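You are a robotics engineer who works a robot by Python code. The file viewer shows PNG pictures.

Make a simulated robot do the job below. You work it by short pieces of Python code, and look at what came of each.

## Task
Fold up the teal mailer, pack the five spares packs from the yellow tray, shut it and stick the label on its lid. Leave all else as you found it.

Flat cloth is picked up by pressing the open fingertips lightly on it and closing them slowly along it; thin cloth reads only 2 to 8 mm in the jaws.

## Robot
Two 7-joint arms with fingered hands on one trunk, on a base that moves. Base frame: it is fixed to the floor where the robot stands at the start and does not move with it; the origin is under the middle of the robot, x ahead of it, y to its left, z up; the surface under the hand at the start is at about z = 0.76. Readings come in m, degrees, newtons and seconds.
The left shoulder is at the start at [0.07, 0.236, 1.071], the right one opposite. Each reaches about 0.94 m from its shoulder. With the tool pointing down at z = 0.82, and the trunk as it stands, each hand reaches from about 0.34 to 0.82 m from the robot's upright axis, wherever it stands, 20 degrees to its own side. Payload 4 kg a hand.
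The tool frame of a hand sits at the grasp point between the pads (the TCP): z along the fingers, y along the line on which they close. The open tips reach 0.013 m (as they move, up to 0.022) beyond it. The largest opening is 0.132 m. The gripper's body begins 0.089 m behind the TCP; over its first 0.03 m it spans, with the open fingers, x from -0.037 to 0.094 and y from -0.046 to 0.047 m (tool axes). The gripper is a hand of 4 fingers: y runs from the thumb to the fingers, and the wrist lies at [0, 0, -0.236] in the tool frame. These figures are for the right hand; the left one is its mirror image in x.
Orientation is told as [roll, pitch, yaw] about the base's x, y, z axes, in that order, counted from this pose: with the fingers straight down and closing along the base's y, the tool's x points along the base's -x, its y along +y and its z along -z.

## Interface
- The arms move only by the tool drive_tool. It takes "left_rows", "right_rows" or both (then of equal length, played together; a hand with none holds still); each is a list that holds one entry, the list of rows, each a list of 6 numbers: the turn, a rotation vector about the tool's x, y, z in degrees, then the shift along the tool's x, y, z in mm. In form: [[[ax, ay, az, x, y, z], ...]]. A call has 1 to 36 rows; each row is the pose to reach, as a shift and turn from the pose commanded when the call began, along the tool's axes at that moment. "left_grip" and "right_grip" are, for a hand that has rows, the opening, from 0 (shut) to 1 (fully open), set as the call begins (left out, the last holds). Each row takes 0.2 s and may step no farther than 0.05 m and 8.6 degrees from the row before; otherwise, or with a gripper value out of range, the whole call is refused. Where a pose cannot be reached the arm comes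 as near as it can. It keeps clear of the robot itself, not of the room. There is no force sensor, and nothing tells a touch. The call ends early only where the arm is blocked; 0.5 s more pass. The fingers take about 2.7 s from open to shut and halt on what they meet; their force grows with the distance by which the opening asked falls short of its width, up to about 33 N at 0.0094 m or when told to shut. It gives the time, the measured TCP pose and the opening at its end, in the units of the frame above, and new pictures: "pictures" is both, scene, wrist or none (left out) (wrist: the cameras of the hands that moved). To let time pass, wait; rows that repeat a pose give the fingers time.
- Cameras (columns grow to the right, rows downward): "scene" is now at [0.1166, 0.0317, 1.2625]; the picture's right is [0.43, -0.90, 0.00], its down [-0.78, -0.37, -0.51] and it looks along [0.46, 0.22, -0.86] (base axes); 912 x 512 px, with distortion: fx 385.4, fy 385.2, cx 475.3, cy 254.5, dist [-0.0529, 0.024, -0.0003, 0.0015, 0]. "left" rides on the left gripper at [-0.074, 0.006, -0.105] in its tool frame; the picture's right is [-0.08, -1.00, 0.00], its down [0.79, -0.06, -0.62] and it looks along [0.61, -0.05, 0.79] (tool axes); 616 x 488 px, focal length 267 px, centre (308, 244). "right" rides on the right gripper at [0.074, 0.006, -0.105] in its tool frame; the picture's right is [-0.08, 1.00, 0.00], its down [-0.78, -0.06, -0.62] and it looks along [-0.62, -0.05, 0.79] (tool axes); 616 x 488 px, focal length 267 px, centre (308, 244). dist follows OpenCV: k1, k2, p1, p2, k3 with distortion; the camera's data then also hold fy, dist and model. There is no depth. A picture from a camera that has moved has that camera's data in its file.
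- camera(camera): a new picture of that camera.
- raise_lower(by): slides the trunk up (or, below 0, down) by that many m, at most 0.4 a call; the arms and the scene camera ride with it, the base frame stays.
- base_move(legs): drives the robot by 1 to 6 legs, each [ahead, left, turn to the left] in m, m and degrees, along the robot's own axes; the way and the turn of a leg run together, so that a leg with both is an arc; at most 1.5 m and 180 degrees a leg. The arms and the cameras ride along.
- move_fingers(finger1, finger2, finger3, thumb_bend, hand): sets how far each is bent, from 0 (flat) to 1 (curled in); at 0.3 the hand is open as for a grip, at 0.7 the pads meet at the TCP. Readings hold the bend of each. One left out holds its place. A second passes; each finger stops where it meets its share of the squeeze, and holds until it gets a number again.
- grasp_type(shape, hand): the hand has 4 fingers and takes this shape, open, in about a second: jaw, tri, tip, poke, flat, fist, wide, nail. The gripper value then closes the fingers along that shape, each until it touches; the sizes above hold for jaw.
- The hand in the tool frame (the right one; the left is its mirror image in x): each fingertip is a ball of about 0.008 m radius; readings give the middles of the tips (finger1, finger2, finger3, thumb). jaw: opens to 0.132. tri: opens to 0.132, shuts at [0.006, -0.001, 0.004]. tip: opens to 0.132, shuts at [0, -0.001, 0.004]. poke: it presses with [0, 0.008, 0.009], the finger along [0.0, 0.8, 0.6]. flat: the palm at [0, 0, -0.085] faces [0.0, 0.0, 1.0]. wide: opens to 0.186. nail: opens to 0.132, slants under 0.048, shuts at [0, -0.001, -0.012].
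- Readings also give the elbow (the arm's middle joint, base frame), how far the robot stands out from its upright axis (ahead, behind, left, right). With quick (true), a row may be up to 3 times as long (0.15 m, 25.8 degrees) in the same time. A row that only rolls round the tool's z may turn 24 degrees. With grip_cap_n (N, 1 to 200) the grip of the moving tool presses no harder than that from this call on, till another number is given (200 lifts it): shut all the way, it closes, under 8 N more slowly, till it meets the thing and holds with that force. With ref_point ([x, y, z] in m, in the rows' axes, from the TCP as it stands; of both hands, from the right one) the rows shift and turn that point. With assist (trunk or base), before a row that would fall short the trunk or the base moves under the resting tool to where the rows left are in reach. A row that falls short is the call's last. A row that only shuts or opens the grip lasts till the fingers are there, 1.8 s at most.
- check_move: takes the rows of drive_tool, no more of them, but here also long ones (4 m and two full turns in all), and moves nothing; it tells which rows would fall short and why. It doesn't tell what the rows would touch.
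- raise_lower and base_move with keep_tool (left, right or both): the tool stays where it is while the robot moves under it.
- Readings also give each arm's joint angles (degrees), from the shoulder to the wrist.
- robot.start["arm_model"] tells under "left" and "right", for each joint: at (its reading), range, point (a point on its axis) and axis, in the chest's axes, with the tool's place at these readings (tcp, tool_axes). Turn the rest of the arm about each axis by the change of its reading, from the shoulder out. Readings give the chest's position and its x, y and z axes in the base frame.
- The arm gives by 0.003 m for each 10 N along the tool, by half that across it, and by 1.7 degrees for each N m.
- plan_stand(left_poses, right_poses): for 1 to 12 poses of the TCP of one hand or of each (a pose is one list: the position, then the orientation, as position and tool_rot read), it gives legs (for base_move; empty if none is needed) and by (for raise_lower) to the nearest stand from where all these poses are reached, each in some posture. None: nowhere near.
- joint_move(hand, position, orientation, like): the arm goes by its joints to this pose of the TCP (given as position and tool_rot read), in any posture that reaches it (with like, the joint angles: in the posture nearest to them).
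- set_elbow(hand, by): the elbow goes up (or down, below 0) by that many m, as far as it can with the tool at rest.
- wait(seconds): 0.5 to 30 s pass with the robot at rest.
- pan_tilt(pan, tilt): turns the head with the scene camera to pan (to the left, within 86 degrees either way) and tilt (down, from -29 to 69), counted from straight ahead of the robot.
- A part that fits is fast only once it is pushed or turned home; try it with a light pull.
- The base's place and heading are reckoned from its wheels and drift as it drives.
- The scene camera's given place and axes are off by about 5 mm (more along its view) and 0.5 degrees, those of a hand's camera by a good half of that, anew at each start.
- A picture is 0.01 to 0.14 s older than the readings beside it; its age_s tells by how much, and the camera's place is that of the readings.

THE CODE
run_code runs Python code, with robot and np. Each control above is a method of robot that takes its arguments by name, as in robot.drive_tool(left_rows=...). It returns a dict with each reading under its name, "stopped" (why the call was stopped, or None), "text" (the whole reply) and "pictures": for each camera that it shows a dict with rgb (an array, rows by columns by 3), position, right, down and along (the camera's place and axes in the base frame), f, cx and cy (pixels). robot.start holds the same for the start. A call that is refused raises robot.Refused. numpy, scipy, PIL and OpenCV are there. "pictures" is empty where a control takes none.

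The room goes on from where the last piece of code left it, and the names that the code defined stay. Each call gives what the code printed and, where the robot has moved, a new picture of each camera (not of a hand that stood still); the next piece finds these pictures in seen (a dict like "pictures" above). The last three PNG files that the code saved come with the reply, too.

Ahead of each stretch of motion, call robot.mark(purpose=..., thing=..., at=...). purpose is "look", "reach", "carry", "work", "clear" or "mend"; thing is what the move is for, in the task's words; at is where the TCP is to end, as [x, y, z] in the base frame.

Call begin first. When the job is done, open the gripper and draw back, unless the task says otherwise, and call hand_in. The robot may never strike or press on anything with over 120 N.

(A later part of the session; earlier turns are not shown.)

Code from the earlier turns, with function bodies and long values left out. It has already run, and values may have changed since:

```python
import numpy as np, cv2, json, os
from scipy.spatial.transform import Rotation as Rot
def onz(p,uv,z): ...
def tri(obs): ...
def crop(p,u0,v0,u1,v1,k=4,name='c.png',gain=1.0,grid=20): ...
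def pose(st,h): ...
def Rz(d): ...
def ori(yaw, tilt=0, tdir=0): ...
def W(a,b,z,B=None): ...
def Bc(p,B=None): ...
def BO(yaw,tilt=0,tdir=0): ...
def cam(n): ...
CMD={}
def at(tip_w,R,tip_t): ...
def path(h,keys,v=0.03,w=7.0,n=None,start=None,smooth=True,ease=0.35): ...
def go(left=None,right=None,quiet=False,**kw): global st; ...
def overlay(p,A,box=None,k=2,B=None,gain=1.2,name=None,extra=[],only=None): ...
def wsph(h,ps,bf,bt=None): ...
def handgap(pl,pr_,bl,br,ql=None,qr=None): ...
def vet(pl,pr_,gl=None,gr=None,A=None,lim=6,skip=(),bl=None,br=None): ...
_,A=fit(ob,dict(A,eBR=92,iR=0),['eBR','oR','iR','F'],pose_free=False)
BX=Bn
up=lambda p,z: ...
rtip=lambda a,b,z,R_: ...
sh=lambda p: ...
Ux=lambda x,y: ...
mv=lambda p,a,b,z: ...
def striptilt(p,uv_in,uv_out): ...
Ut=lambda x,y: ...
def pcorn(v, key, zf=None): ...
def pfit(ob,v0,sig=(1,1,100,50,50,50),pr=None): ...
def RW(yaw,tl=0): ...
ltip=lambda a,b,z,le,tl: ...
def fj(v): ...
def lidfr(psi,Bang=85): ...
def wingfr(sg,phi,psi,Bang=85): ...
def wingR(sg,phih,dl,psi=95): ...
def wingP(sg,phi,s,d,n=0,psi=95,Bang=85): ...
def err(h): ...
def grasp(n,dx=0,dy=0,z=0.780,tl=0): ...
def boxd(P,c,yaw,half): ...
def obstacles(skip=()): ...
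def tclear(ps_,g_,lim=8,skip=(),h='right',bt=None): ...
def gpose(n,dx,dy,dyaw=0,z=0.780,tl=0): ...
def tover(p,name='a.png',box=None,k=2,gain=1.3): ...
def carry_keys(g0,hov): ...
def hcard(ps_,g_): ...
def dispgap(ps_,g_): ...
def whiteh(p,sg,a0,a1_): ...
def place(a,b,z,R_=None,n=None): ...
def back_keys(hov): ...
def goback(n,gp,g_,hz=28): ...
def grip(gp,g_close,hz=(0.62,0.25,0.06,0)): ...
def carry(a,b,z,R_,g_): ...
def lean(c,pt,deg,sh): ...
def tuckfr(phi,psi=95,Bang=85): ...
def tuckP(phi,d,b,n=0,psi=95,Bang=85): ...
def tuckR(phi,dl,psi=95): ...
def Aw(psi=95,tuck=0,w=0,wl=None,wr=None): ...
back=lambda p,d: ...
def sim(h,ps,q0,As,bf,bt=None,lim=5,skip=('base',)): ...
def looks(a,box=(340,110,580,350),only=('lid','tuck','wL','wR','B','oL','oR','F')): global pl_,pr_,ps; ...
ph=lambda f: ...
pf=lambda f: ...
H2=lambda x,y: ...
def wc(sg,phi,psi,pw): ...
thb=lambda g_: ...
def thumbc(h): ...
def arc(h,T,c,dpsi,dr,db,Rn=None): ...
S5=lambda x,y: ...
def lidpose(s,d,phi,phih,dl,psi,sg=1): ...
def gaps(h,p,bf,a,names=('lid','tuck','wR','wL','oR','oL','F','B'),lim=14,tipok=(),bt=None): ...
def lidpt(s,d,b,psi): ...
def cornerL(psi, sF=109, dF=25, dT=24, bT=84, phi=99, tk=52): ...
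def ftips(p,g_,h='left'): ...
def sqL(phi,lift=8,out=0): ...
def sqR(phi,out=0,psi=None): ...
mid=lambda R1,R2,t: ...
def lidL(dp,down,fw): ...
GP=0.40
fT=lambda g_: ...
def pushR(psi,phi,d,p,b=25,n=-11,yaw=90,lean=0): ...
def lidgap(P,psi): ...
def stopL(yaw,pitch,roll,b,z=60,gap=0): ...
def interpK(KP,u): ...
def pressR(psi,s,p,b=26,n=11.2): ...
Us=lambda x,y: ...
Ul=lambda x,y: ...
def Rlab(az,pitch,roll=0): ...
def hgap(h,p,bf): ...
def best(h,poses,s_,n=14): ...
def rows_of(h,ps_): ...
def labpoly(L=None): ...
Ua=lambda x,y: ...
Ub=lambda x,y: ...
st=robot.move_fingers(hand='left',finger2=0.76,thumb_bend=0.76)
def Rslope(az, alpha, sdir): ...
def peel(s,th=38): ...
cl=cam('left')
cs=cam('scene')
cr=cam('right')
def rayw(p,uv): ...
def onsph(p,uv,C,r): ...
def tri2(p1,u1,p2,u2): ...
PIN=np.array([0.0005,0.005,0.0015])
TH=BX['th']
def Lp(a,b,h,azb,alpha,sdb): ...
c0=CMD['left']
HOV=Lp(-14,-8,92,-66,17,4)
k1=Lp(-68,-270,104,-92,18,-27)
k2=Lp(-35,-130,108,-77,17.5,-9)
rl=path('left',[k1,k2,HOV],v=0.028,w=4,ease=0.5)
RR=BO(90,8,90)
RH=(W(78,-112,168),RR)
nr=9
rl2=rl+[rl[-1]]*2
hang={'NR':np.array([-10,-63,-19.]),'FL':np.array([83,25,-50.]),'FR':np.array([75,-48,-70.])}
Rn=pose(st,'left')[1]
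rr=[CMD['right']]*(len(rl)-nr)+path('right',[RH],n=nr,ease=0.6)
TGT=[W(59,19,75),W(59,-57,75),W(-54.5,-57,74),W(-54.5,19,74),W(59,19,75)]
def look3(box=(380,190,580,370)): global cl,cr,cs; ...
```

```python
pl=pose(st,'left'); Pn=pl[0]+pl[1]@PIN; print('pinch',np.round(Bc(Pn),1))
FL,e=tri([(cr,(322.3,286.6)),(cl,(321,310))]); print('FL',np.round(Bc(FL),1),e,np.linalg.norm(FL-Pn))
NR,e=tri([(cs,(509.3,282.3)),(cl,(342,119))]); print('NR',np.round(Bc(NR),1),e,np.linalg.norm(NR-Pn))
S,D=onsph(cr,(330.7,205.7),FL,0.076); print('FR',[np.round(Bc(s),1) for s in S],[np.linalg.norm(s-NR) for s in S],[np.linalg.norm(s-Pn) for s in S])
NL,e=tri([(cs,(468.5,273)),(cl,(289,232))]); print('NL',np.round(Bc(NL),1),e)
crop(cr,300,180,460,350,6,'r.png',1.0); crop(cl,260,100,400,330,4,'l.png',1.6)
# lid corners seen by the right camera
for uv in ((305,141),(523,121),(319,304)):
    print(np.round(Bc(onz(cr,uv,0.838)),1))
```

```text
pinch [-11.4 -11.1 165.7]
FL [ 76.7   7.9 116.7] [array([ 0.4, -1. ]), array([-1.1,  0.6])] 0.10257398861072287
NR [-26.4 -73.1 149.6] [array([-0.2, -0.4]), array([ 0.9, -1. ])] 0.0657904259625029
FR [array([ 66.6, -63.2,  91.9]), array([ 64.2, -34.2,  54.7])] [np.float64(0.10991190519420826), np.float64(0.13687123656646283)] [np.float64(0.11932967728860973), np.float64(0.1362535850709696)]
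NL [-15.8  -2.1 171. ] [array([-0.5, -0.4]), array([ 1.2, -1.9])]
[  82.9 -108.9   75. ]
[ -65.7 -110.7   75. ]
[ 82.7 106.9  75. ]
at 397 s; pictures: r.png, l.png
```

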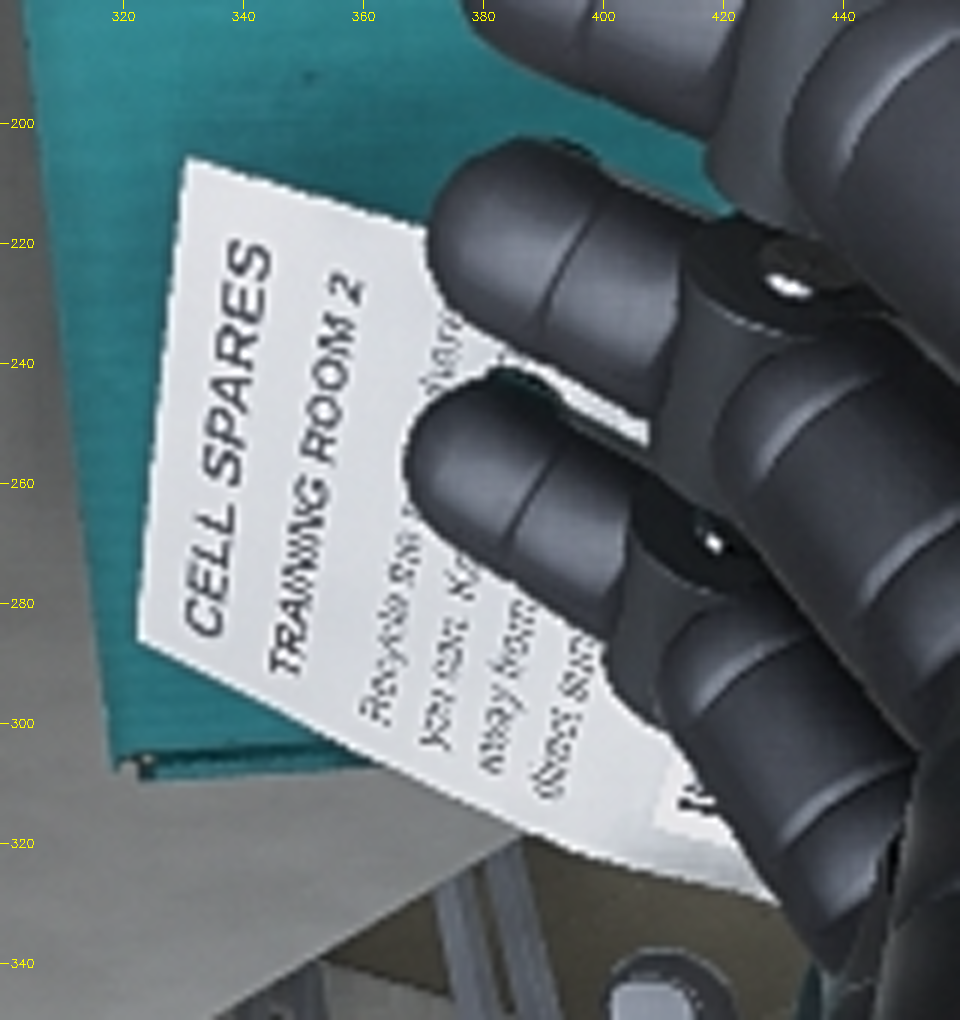

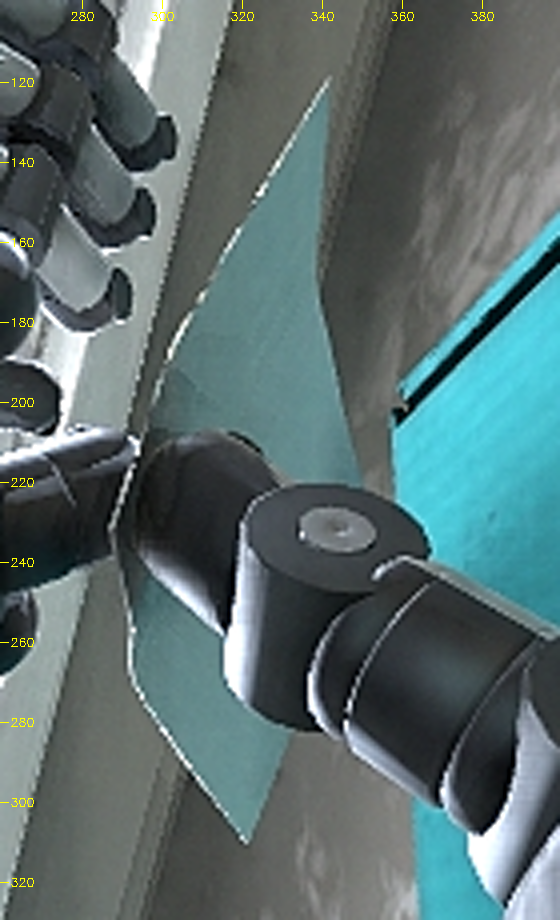

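```python
TGT=[W(62.75,19,76),W(62.75,-57,76),W(-50.75,-57,74),W(-50.75,19,74),W(62.75,19,76)]
eL=err('left'); eR=err('right')
def LpC(*a): p=Lp(*a); return (p[0]-eL,p[1])
keys=[LpC(-15.3,-4.9,75,-66.8,17,4),LpC(-21,1.5,62,-68,20,-10),LpC(-27,6.5,50,-68.8,25,-26),LpC(-35,7.5,31,-68.5,35,-52)]
rl=path('left',keys,v=0.007,w=3,ease=0.3); print(len(rl))
for p in rl[::2]+[rl[-1]]: print(np.round(Bc(p[0]+eL+p[1]@PIN)),gaps('left',(p[0]+eL,p[1]),0.68,A,lim=20,bt=0.73))
def Rpress(p=0,tilt=0): return Rz(TH)@Rot.from_euler('y',-p,degrees=True).as_matrix()@ori(90,tilt,90)
def PR(a,b,z,p=0,g=GP): return at(W(a,b,z),Rpress(p),fT(g))
for p_ in (0,-8,-15):
    for (a,b) in ((55,-30),(55,-8),(30,-32)):
        q=PR(a,b,83,p_); print(p_,a,b,handgap(keys[-1],q,0.62,0.54), np.round(Bc(q[0]+q[1]@thb(GP))))
q=PR(55,-30,83,-6)
print(vet(rl,path('right',[up(q,35)],n=len(rl),ease=0.8),A=A,bl=0.62,br=0.54,skip=('lid',)))
```

```text
15
[-12.  -9. 161.] {}
[-15.  -6. 151.] {}
[-19.  -0. 141.] {}
[-24.   4. 131.] {'lid': ('th.0', 15.6), 'tuck': ('th.0', 19.6)}
[-28.   7. 123.] {'lid': ('th.0', 13.3), 'tuck': ('th.0', 16.1)}
[-31.   8. 116.] {'lid': ('th.0', 11.3), 'tuck': ('th.0', 13.5), 'F': ('th.0', 18.9)}
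[-34.   8. 110.] {'lid': ('th.1', 9.0), 'tuck': ('th.0', 12.1), 'F': ('th.0', 17.1)}
[-35.   8. 106.] {'lid': ('th.1', 6.6), 'tuck': ('th.0', 11.8), 'F': ('th.0', 16.5)}
[-35.   8. 106.] {'lid': ('th.1', 6.6), 'tuck': ('th.0', 11.8), 'F': ('th.0', 16.5)}
0 55 -30 (36, 'f3.2', 'f3.0') [126. -30.  84.]
0 55 -8 (31, 'f3.1', 'f3.0') [126.  -8.  84.]
0 30 -32 (16, 'f3.2', 'f3.1') [101. -32.  84.]
-8 55 -30 (43, 'f3.2', 'f3.1') [125. -30.  74.]
-8 55 -8 (38, 'f3.1', 'f3.0') [125.  -8.  74.]
-8 30 -32 (21, 'f3.2', 'f3.1') [100. -32.  74.]
-15 55 -30 (47, 'f3.2', 'f3.1') [124. -30.  65.]
-15 55 -8 (44, 'f3.2', 'f3.1') [124.  -8.  65.]
-15 30 -32 (24, 'f3.2', 'f3.1') [ 99. -32.  65.]
left err 0.000 margins [ 60.  52. 120.  28.  37.  95. 128.] end [  3.  35. -27. 116. -47. -20.  44.] arm-obstacle mm 378
   left 14 {'tuck': ('th.1', 5.4)}
right err 0.000 margins [ 67.  20.  20.  57.  22.  87. 146.] end [  96.   -3. -127.   61.  -62.   28.  -26.] arm-obstacle mm 237
hand gap (44, 'f3.2', 'f3.1', 14)
CHECK 15 15 every row is in reach
every row is in reach
at 397 s; pictures: scene
```

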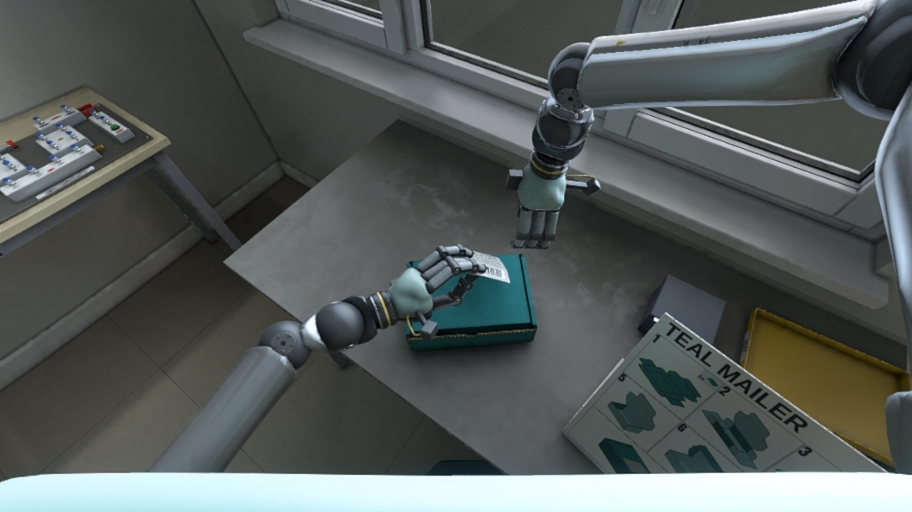

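```python
RH2=PR(54,-34,125)
rr=[CMD['right']]*4+path('right',[RH2],n=len(rl)-4,ease=0.8)
print(vet(rl,rr,A=A,bl=0.62,br=0.54,skip=('lid',)))
robot.mark(purpose='carry',thing='label',at=[float(x) for x in np.round(keys[-1][0]+eL,3)])
go(left=rl,right=rr)
pl=pose(st,'left'); Pn=pl[0]+pl[1]@PIN; print('pinch',np.round(Bc(Pn),1))
print(st['left_fingertips'],st['left_bend'])
look3()
```

```text
left err 0.000 margins [ 60.  52. 120.  28.  37.  95. 128.] end [  3.  35. -27. 116. -47. -20.  44.] arm-obstacle mm 378
   left 14 {'tuck': ('th.1', 5.4)}
right err 0.000 margins [ 67.  25.  23.  57.  24.  97. 146.] end [  98.    2. -124.   72.  -60.   18.  -21.] arm-obstacle mm 246
hand gap (43, 'f3.1', 'f3.1', 14)
CHECK 15 15 every row is in reach
every row is in reach
t 400.7 stopped None trunk 1.2969
left tcp(box) [-38.8  11.7 102.3] err mm [ 1.5 -2.1 -1.8] deg [0.1 0.2 0.4] w 0.0217 bend [0.58, 0.68, 0.58, 0.73]
   tips [[-48.2, -14.5, 124.4], [-32.8, 4.8, 110.4], [-7.1, 5.3, 119.5], [-39.2, 12.2, 100.8]] q [2.9, 35.4, -27.6, 115.3, -46.8, -20.1, 44.1]
right tcp(box) [ 90.7 -34.6 130.1] err mm [ 1.9 -0.6  0.1] deg [ 0.   0.3 -0. ] w 0.0528 bend [0.54, 0.54, 0.54, 0.54]
   tips [[55.6, -57.8, 125.3], [56.2, -34.4, 125.0], [56.6, -11.5, 125.6], [126.6, -34.5, 125.9]] q [97.9, 1.9, -123.1, 71.7, -60.7, 17.5, -21.6]
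pinch [-36.1   8.5 105.5]
[[-0.0232, 0.0265, 0.0049], [0.001, 0.0119, 0.0026], [0.0227, 0.0283, 0.0051], [0.0001, -0.0016, 0.0004]] [0.58, 0.68, 0.58, 0.73]
at 401 s; pictures: scene, right, left, l.png, r.png, a.png
```

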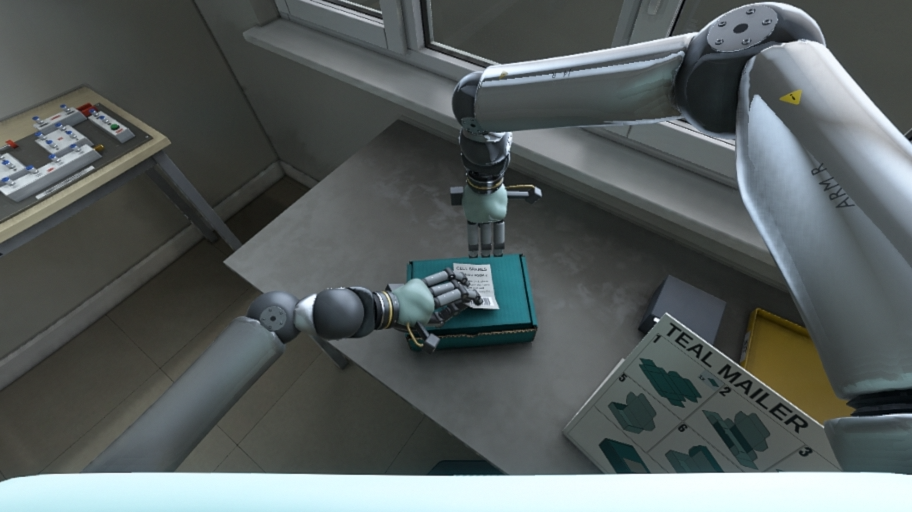

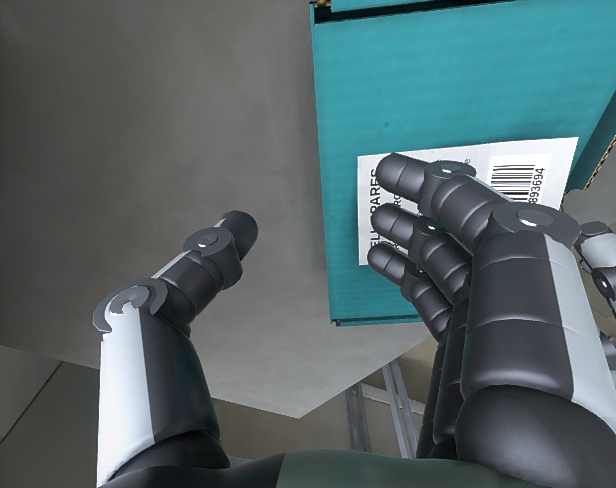

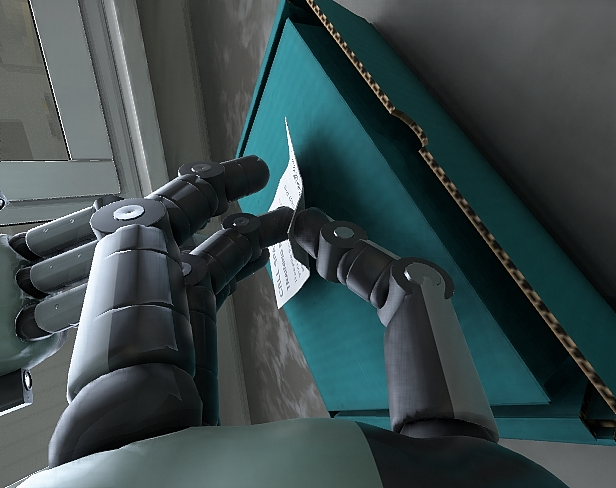

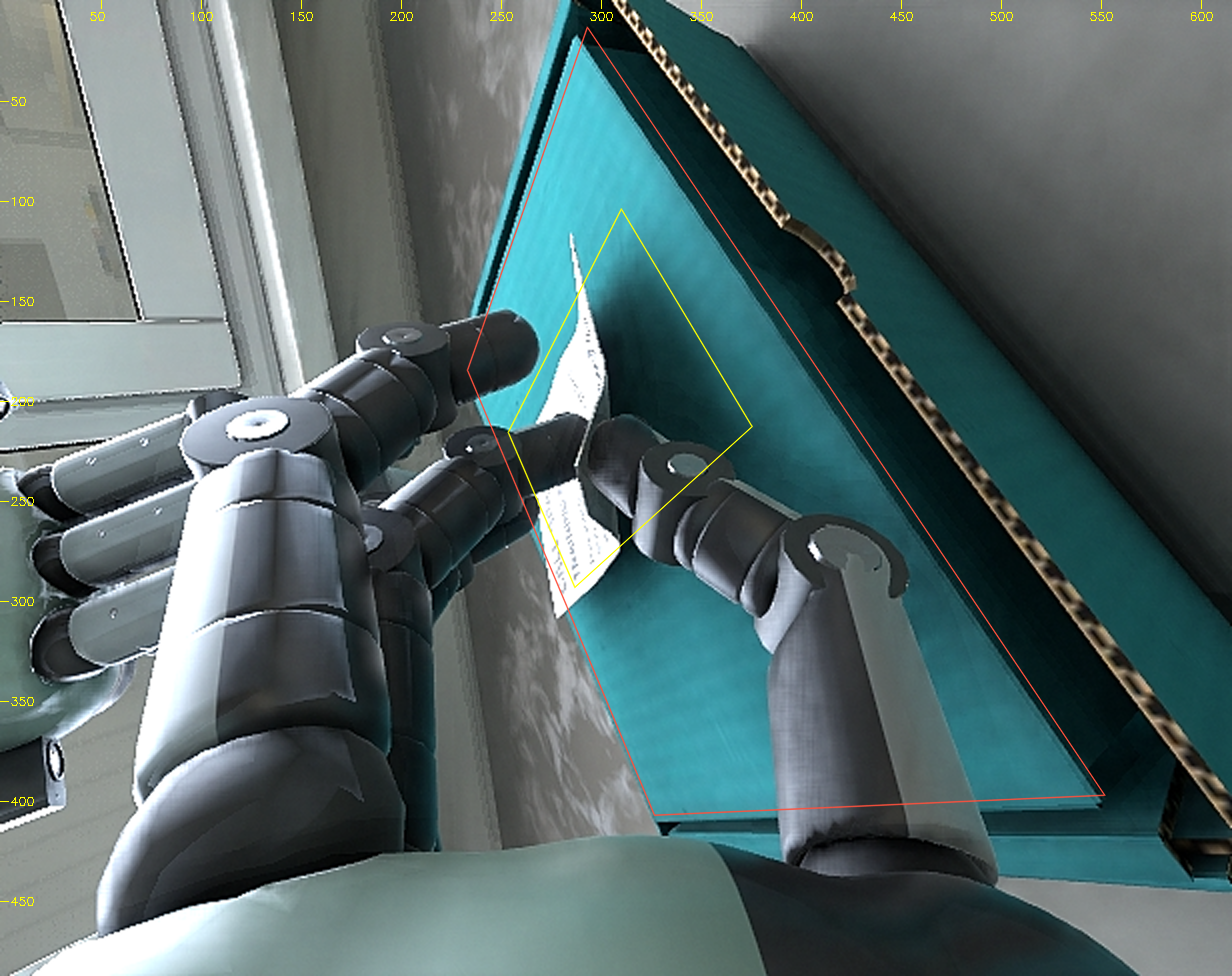

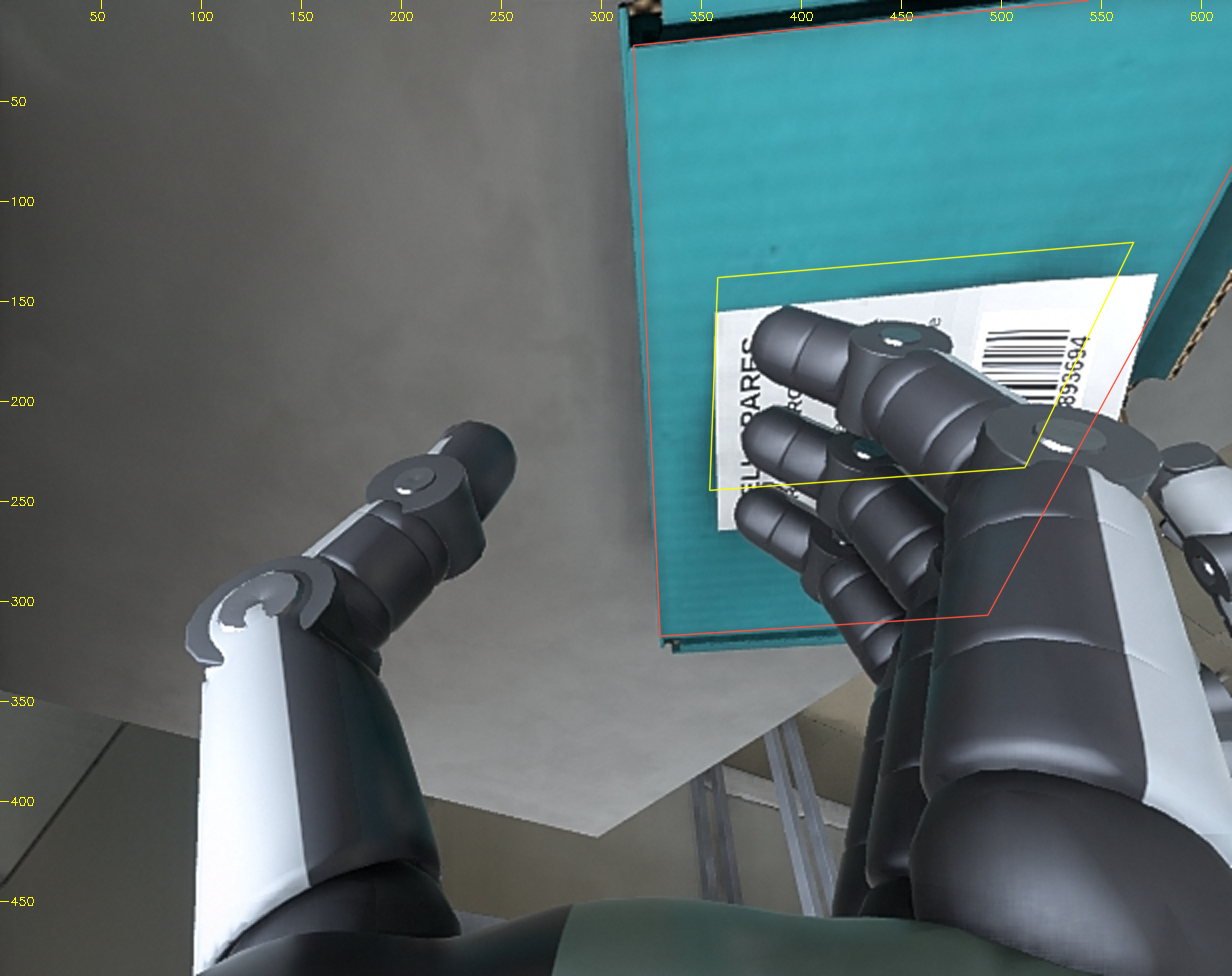

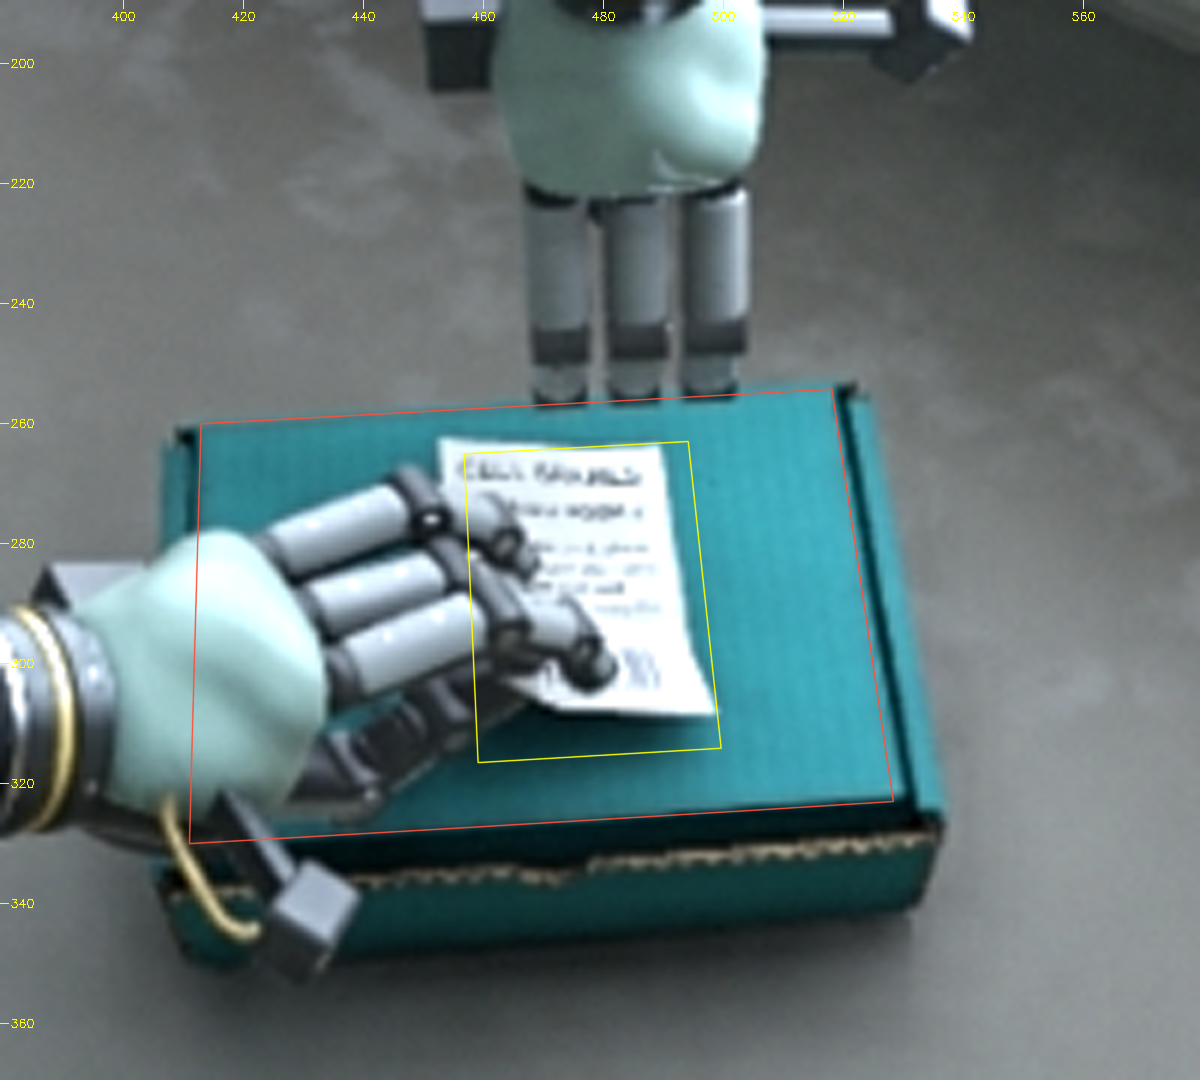

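```python
for nm,obs in (('FR',[(cr,(357.6,155.3)),(cs,(489.6,263.8))]),('FL',[(cr,(358.8,264.5)),(cl,(278,308.5)),(cs,(452.7,262.3))]),('NR',[(cr,(578,136.8)),(cl,(285.3,116.5)),(cs,(498.8,308.5))])):
    X,e=tri(obs); print(nm,np.round(Bc(X),1),e,round(np.linalg.norm(X-Pn)*1000,1))
print('FR on lid',np.round(Bc(onz(cr,(357.6,155.3),0.8385)),1))
crop(cl,240,100,380,330,5,'l.png',1.0)
```

```text
FR [ 62.3 -47.3  75.1] [array([ 0.4, -0.7]), array([-0.2, -0.1])] 117.2
FL [61.3 27.5 88.9] [array([-0.4,  0.2]), array([-0.5, -1.2]), array([-0.4,  0.1])] 100.6
NR [-45.8 -53.7  90.1] [array([-1.4, -0.6]), array([-0.2, -3.7]), array([-0.8, -0.5])] 64.8
FR on lid [ 62.6 -47.   75.5]
at 401 s; pictures: l.png
```

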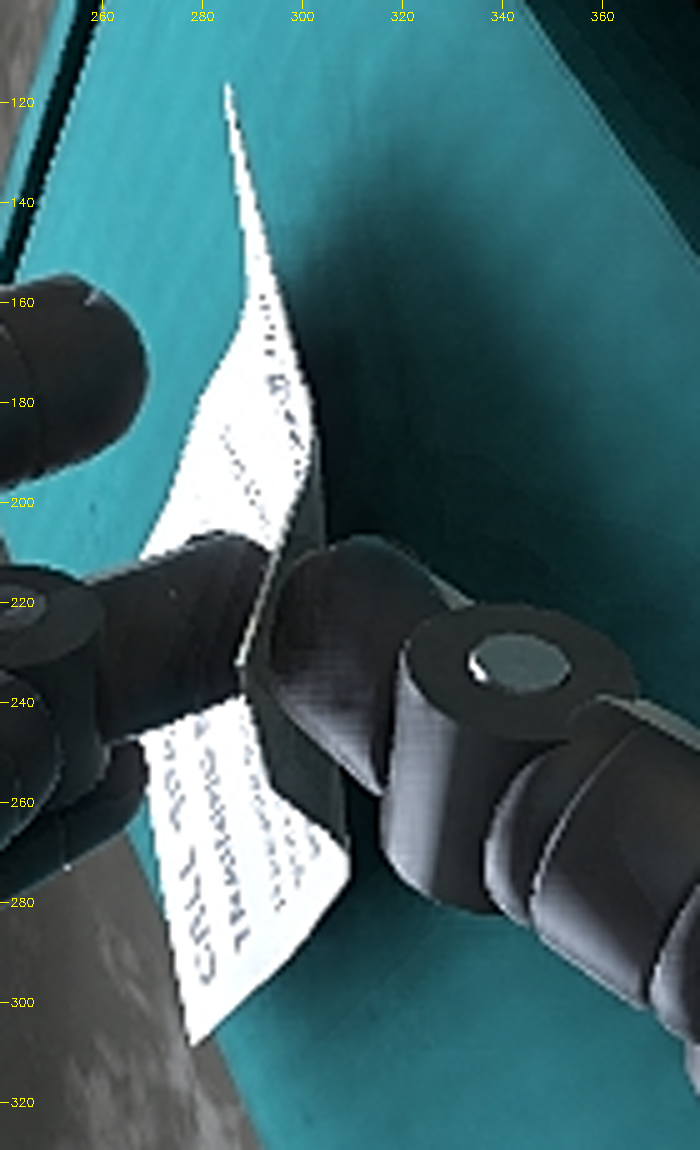

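```python
eR=err('right')
def PRC(a,b,z,p=0,g=GP): q=PR(a,b,z,p,g); return (q[0]-eR,q[1])
rr=path('right',[PRC(55,-22,100),PRC(55,-20,88)],v=0.012,ease=0.2)+[PRC(55,-20,84),PRC(55,-20,81.5),PRC(55,-20,81)]
print(vet(None,rr,A=A,bl=0.62,br=0.54,skip=('lid',)))
robot.mark(purpose='work',thing='label',at=[float(x) for x in np.round(rr[-1][0]+eR,3)])
go(right=rr)
print(st['right_fingertips'],st['right_bend'],np.round((err('right')-eR)*1000,1))
look3()
```

```text
right err 0.000 margins [ 73.  22.  22.  65.  24.  98. 150.] end [  93.   -1. -125.   67.  -58.   16.  -22.] arm-obstacle mm 222
hand gap (31, 'f3.1', 'f3.0', 3)
CHECK 0 7 every row is in reach
every row is in reach
t 402.2 stopped None trunk 1.2963
right tcp(box) [ 89.4 -20.1  87.9] err mm [ 1.5 -0.7  2. ] deg [ 0.   0.3 -0. ] w 0.0529 bend [0.54, 0.54, 0.54, 0.54]
   tips [[54.3, -43.4, 83.1], [54.9, -20.0, 82.8], [55.3, 2.9, 83.4], [125.3, -20.0, 83.7]] q [93.8, -2.1, -126.6, 66.7, -56.8, 17.4, -20.9]
[[0.0233, 0.0351, 0.005], [-0.0001, 0.0345, 0.0053], [-0.023, 0.0341, 0.0047], [-0.0001, -0.0359, 0.004]] [0.54, 0.54, 0.54, 0.54] [-0.2 -0.4  1.9]
at 402 s; pictures: scene, right, l.png, r.png, a.png
```

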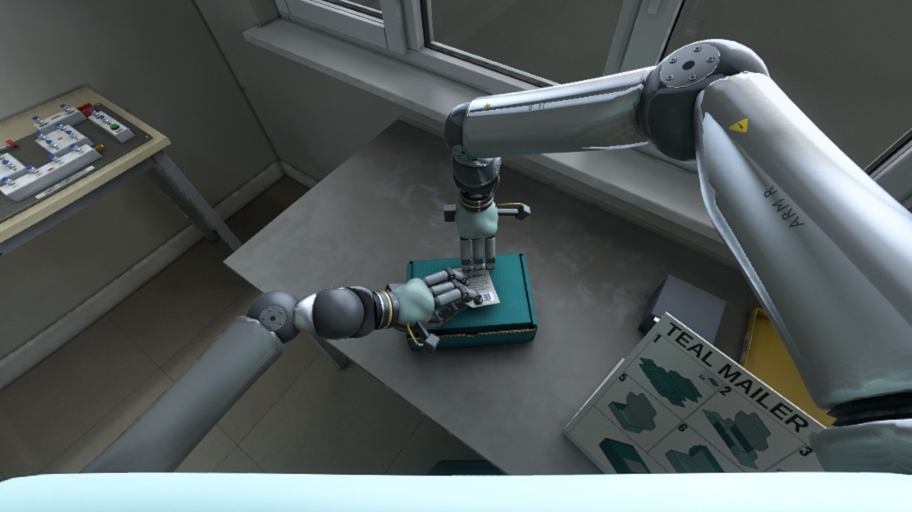

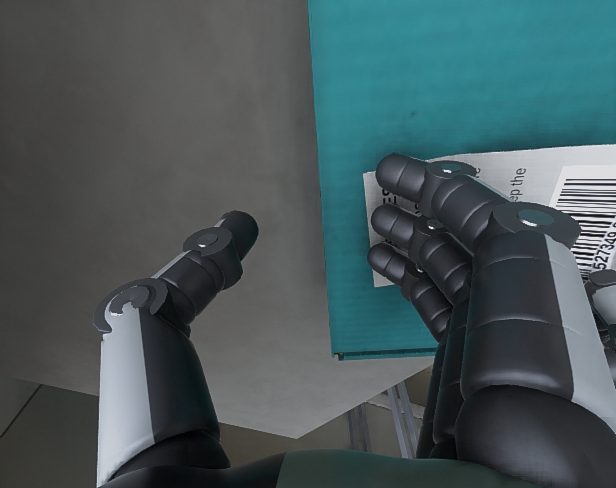

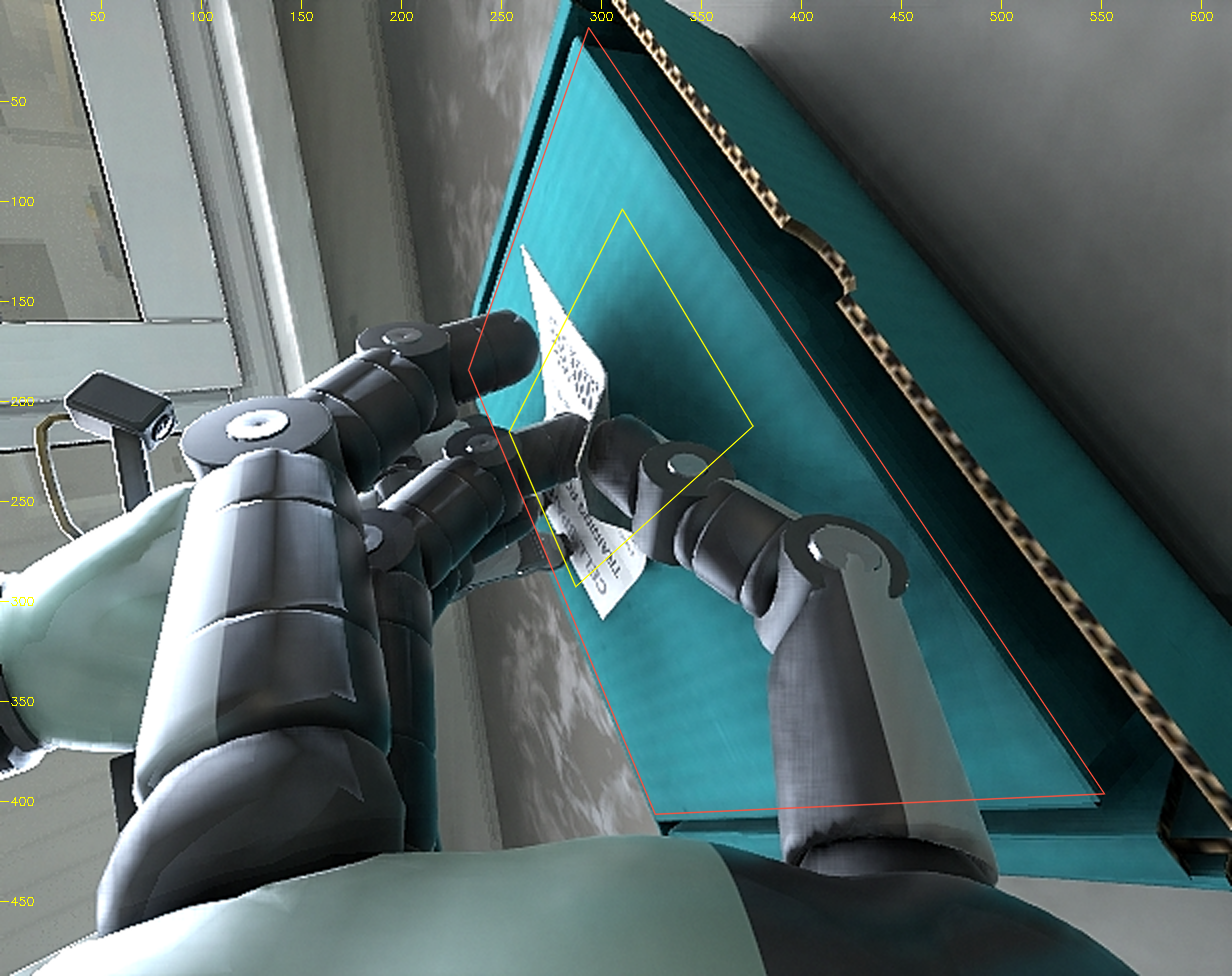

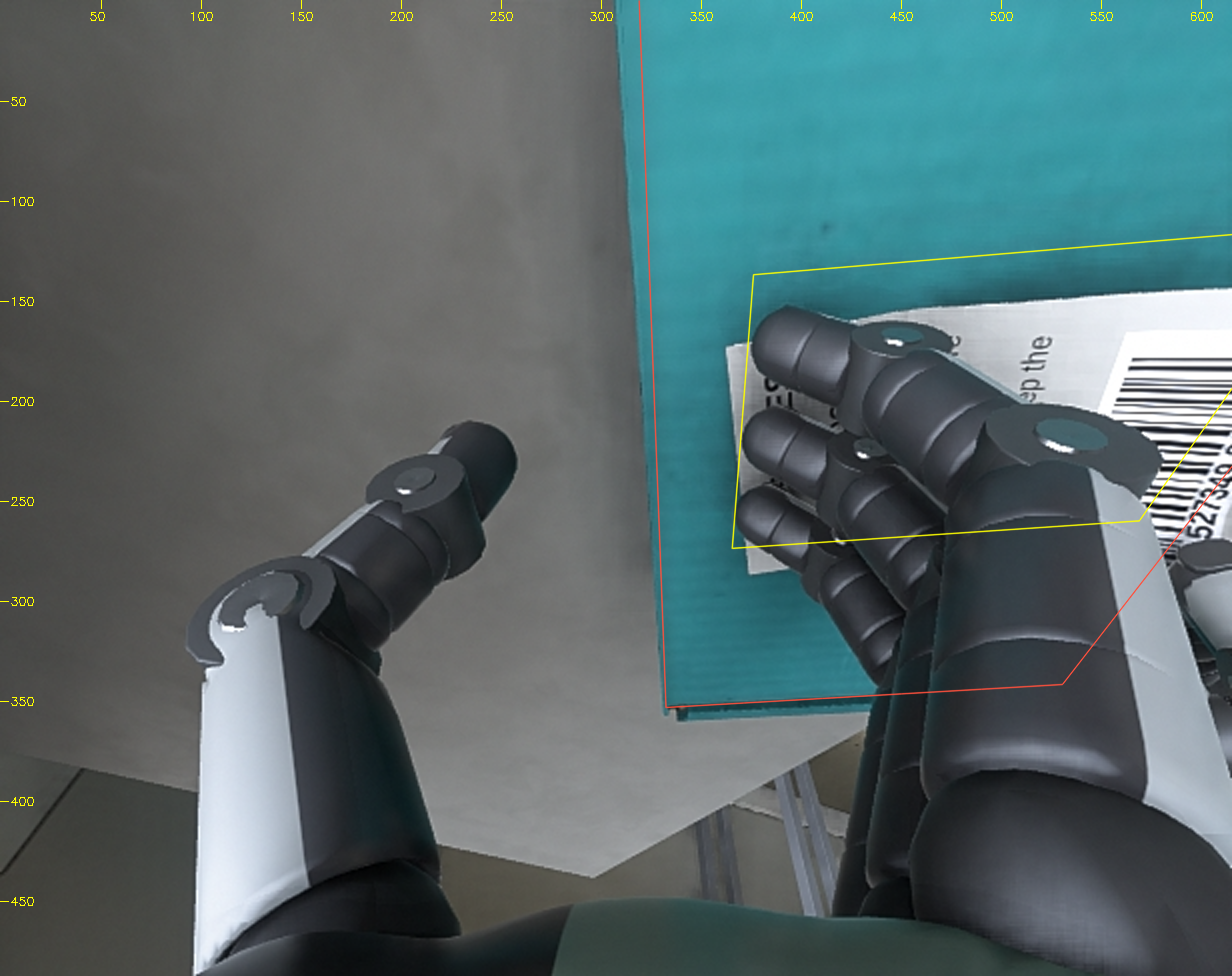

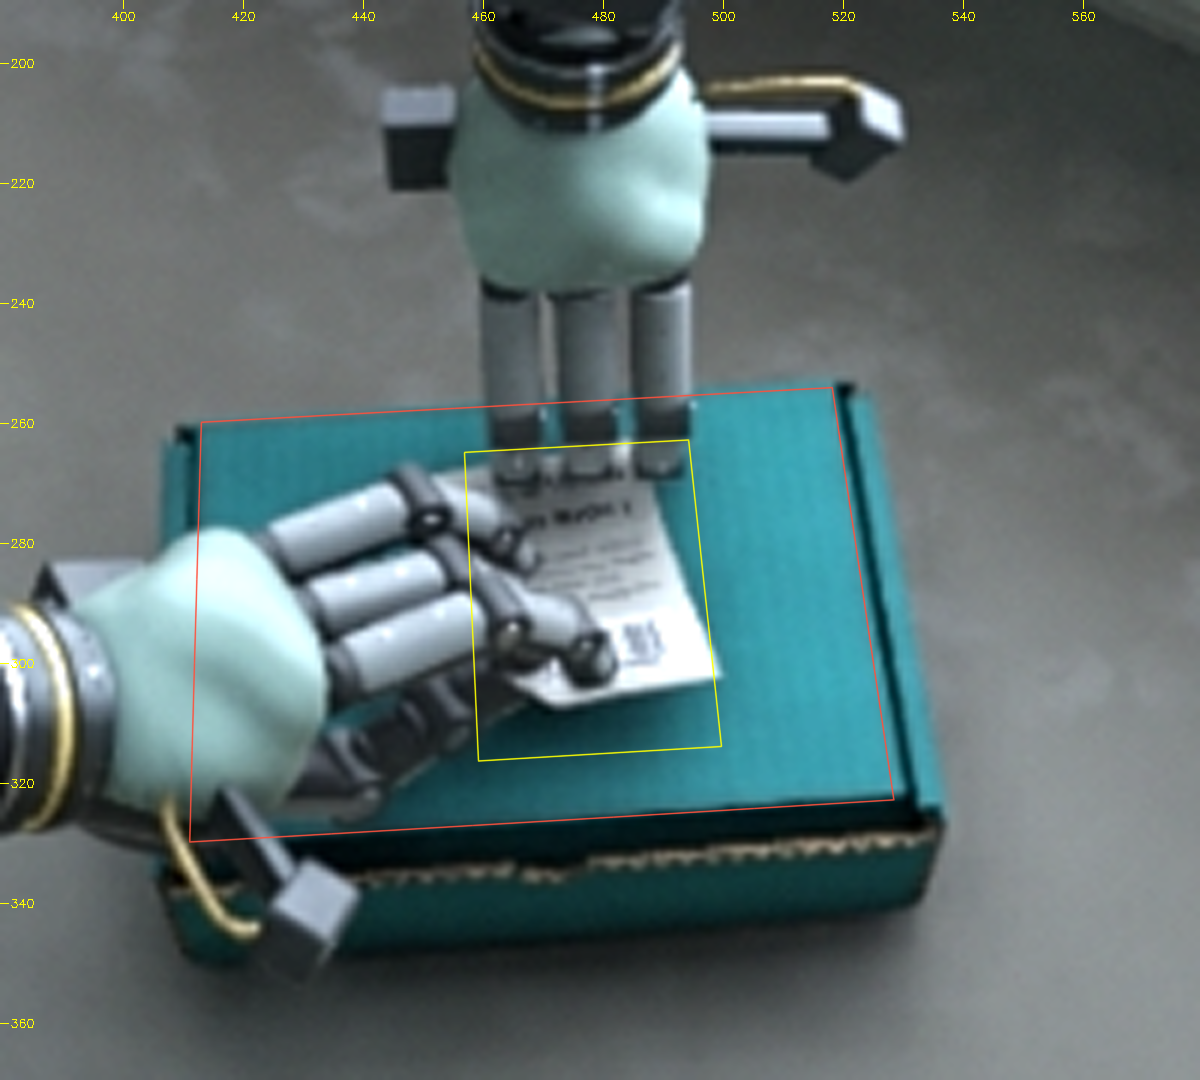

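```python
FRp=onz(cr,(362.8,172.6),0.8385); FLp=onz(cr,(374.3,286.3),0.8385); print(np.round(Bc(FRp),1),np.round(Bc(FLp),1))
X,e=tri([(cr,(374.3,286.3)),(cl,(300.8,309.3))]); print('FL',np.round(Bc(X),1),e)
X,e=tri([(cs,(499.5,302.5)),(cl,(260,122))]); print('NR',np.round(Bc(X),1),e)
d=Bc(FLp)-Bc(FRp); print('yaw',np.degrees(np.arctan2(-d[0],d[1])),np.linalg.norm(d))
crop(cr,330,130,616,320,4,'r.png',1.0)
```

```text
[ 67.2 -42.   75.5] [56.7 30.7 75.5]
FL [56.3 35.2 73.1] [array([-0.8,  2. ]), array([ 0.7, -1.6])]
NR [-39.4 -55.5 102.1] [array([-0.5, -1. ]), array([ 1.5, -3.4])]
yaw 8.192602959579403 73.50255000989158
at 402 s; pictures: r.png
```

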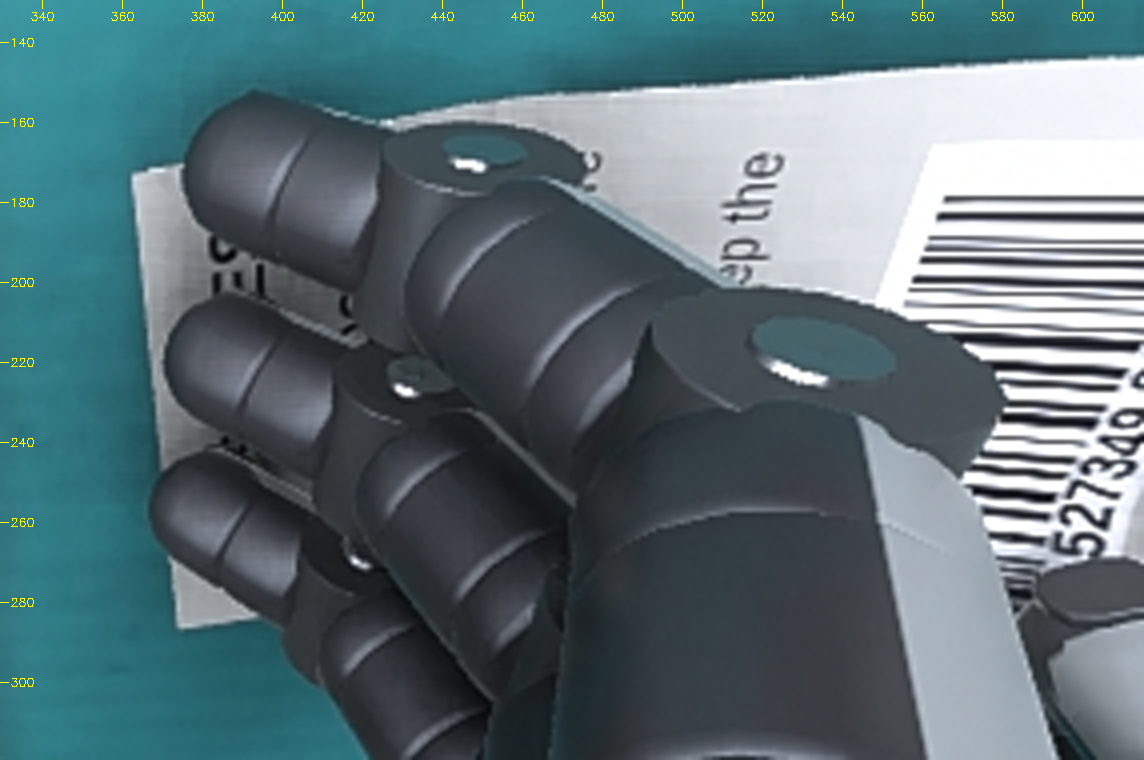

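```python
rr=[PRC(55,-20,85),PRC(54.5,-18,92),PRC(53,-10,97),PRC(52,-2,97)]
print(vet(None,rr,A=A,bl=0.62,br=0.54,skip=('lid',)))
robot.mark(purpose='work',thing='label',at=[float(x) for x in np.round(PR(51,6,83)[0],3)])
go(right=rr)
print(np.round((err('right')-eR)*1000,1))
look3()
```

```text
right err 0.000 margins [ 75.  20.  21.  65.  26.  97. 151.] end [  95.   -3. -125.   67.  -58.   18.  -19.] arm-obstacle mm 228
hand gap (27, 'f3.1', 'f3.0', 3)
CHECK 0 4 every row is in reach
every row is in reach
t 403.5 stopped None trunk 1.2962
right tcp(box) [ 85.5  -2.1 105. ] err mm [ 0.7 -0.6  3.1] deg [ 0.   0.2 -0. ] w 0.0526 bend [0.54, 0.54, 0.54, 0.54]
   tips [[50.9, -25.9, 99.9], [51.0, -2.0, 99.8], [51.4, 20.9, 100.4], [121.4, -2.0, 100.9]] q [95.1, -3.5, -125.0, 67.2, -58.6, 17.8, -19.4]
[-0.9 -0.8  3. ]
at 403 s; pictures: scene, right, l.png, r.png, a.png
```

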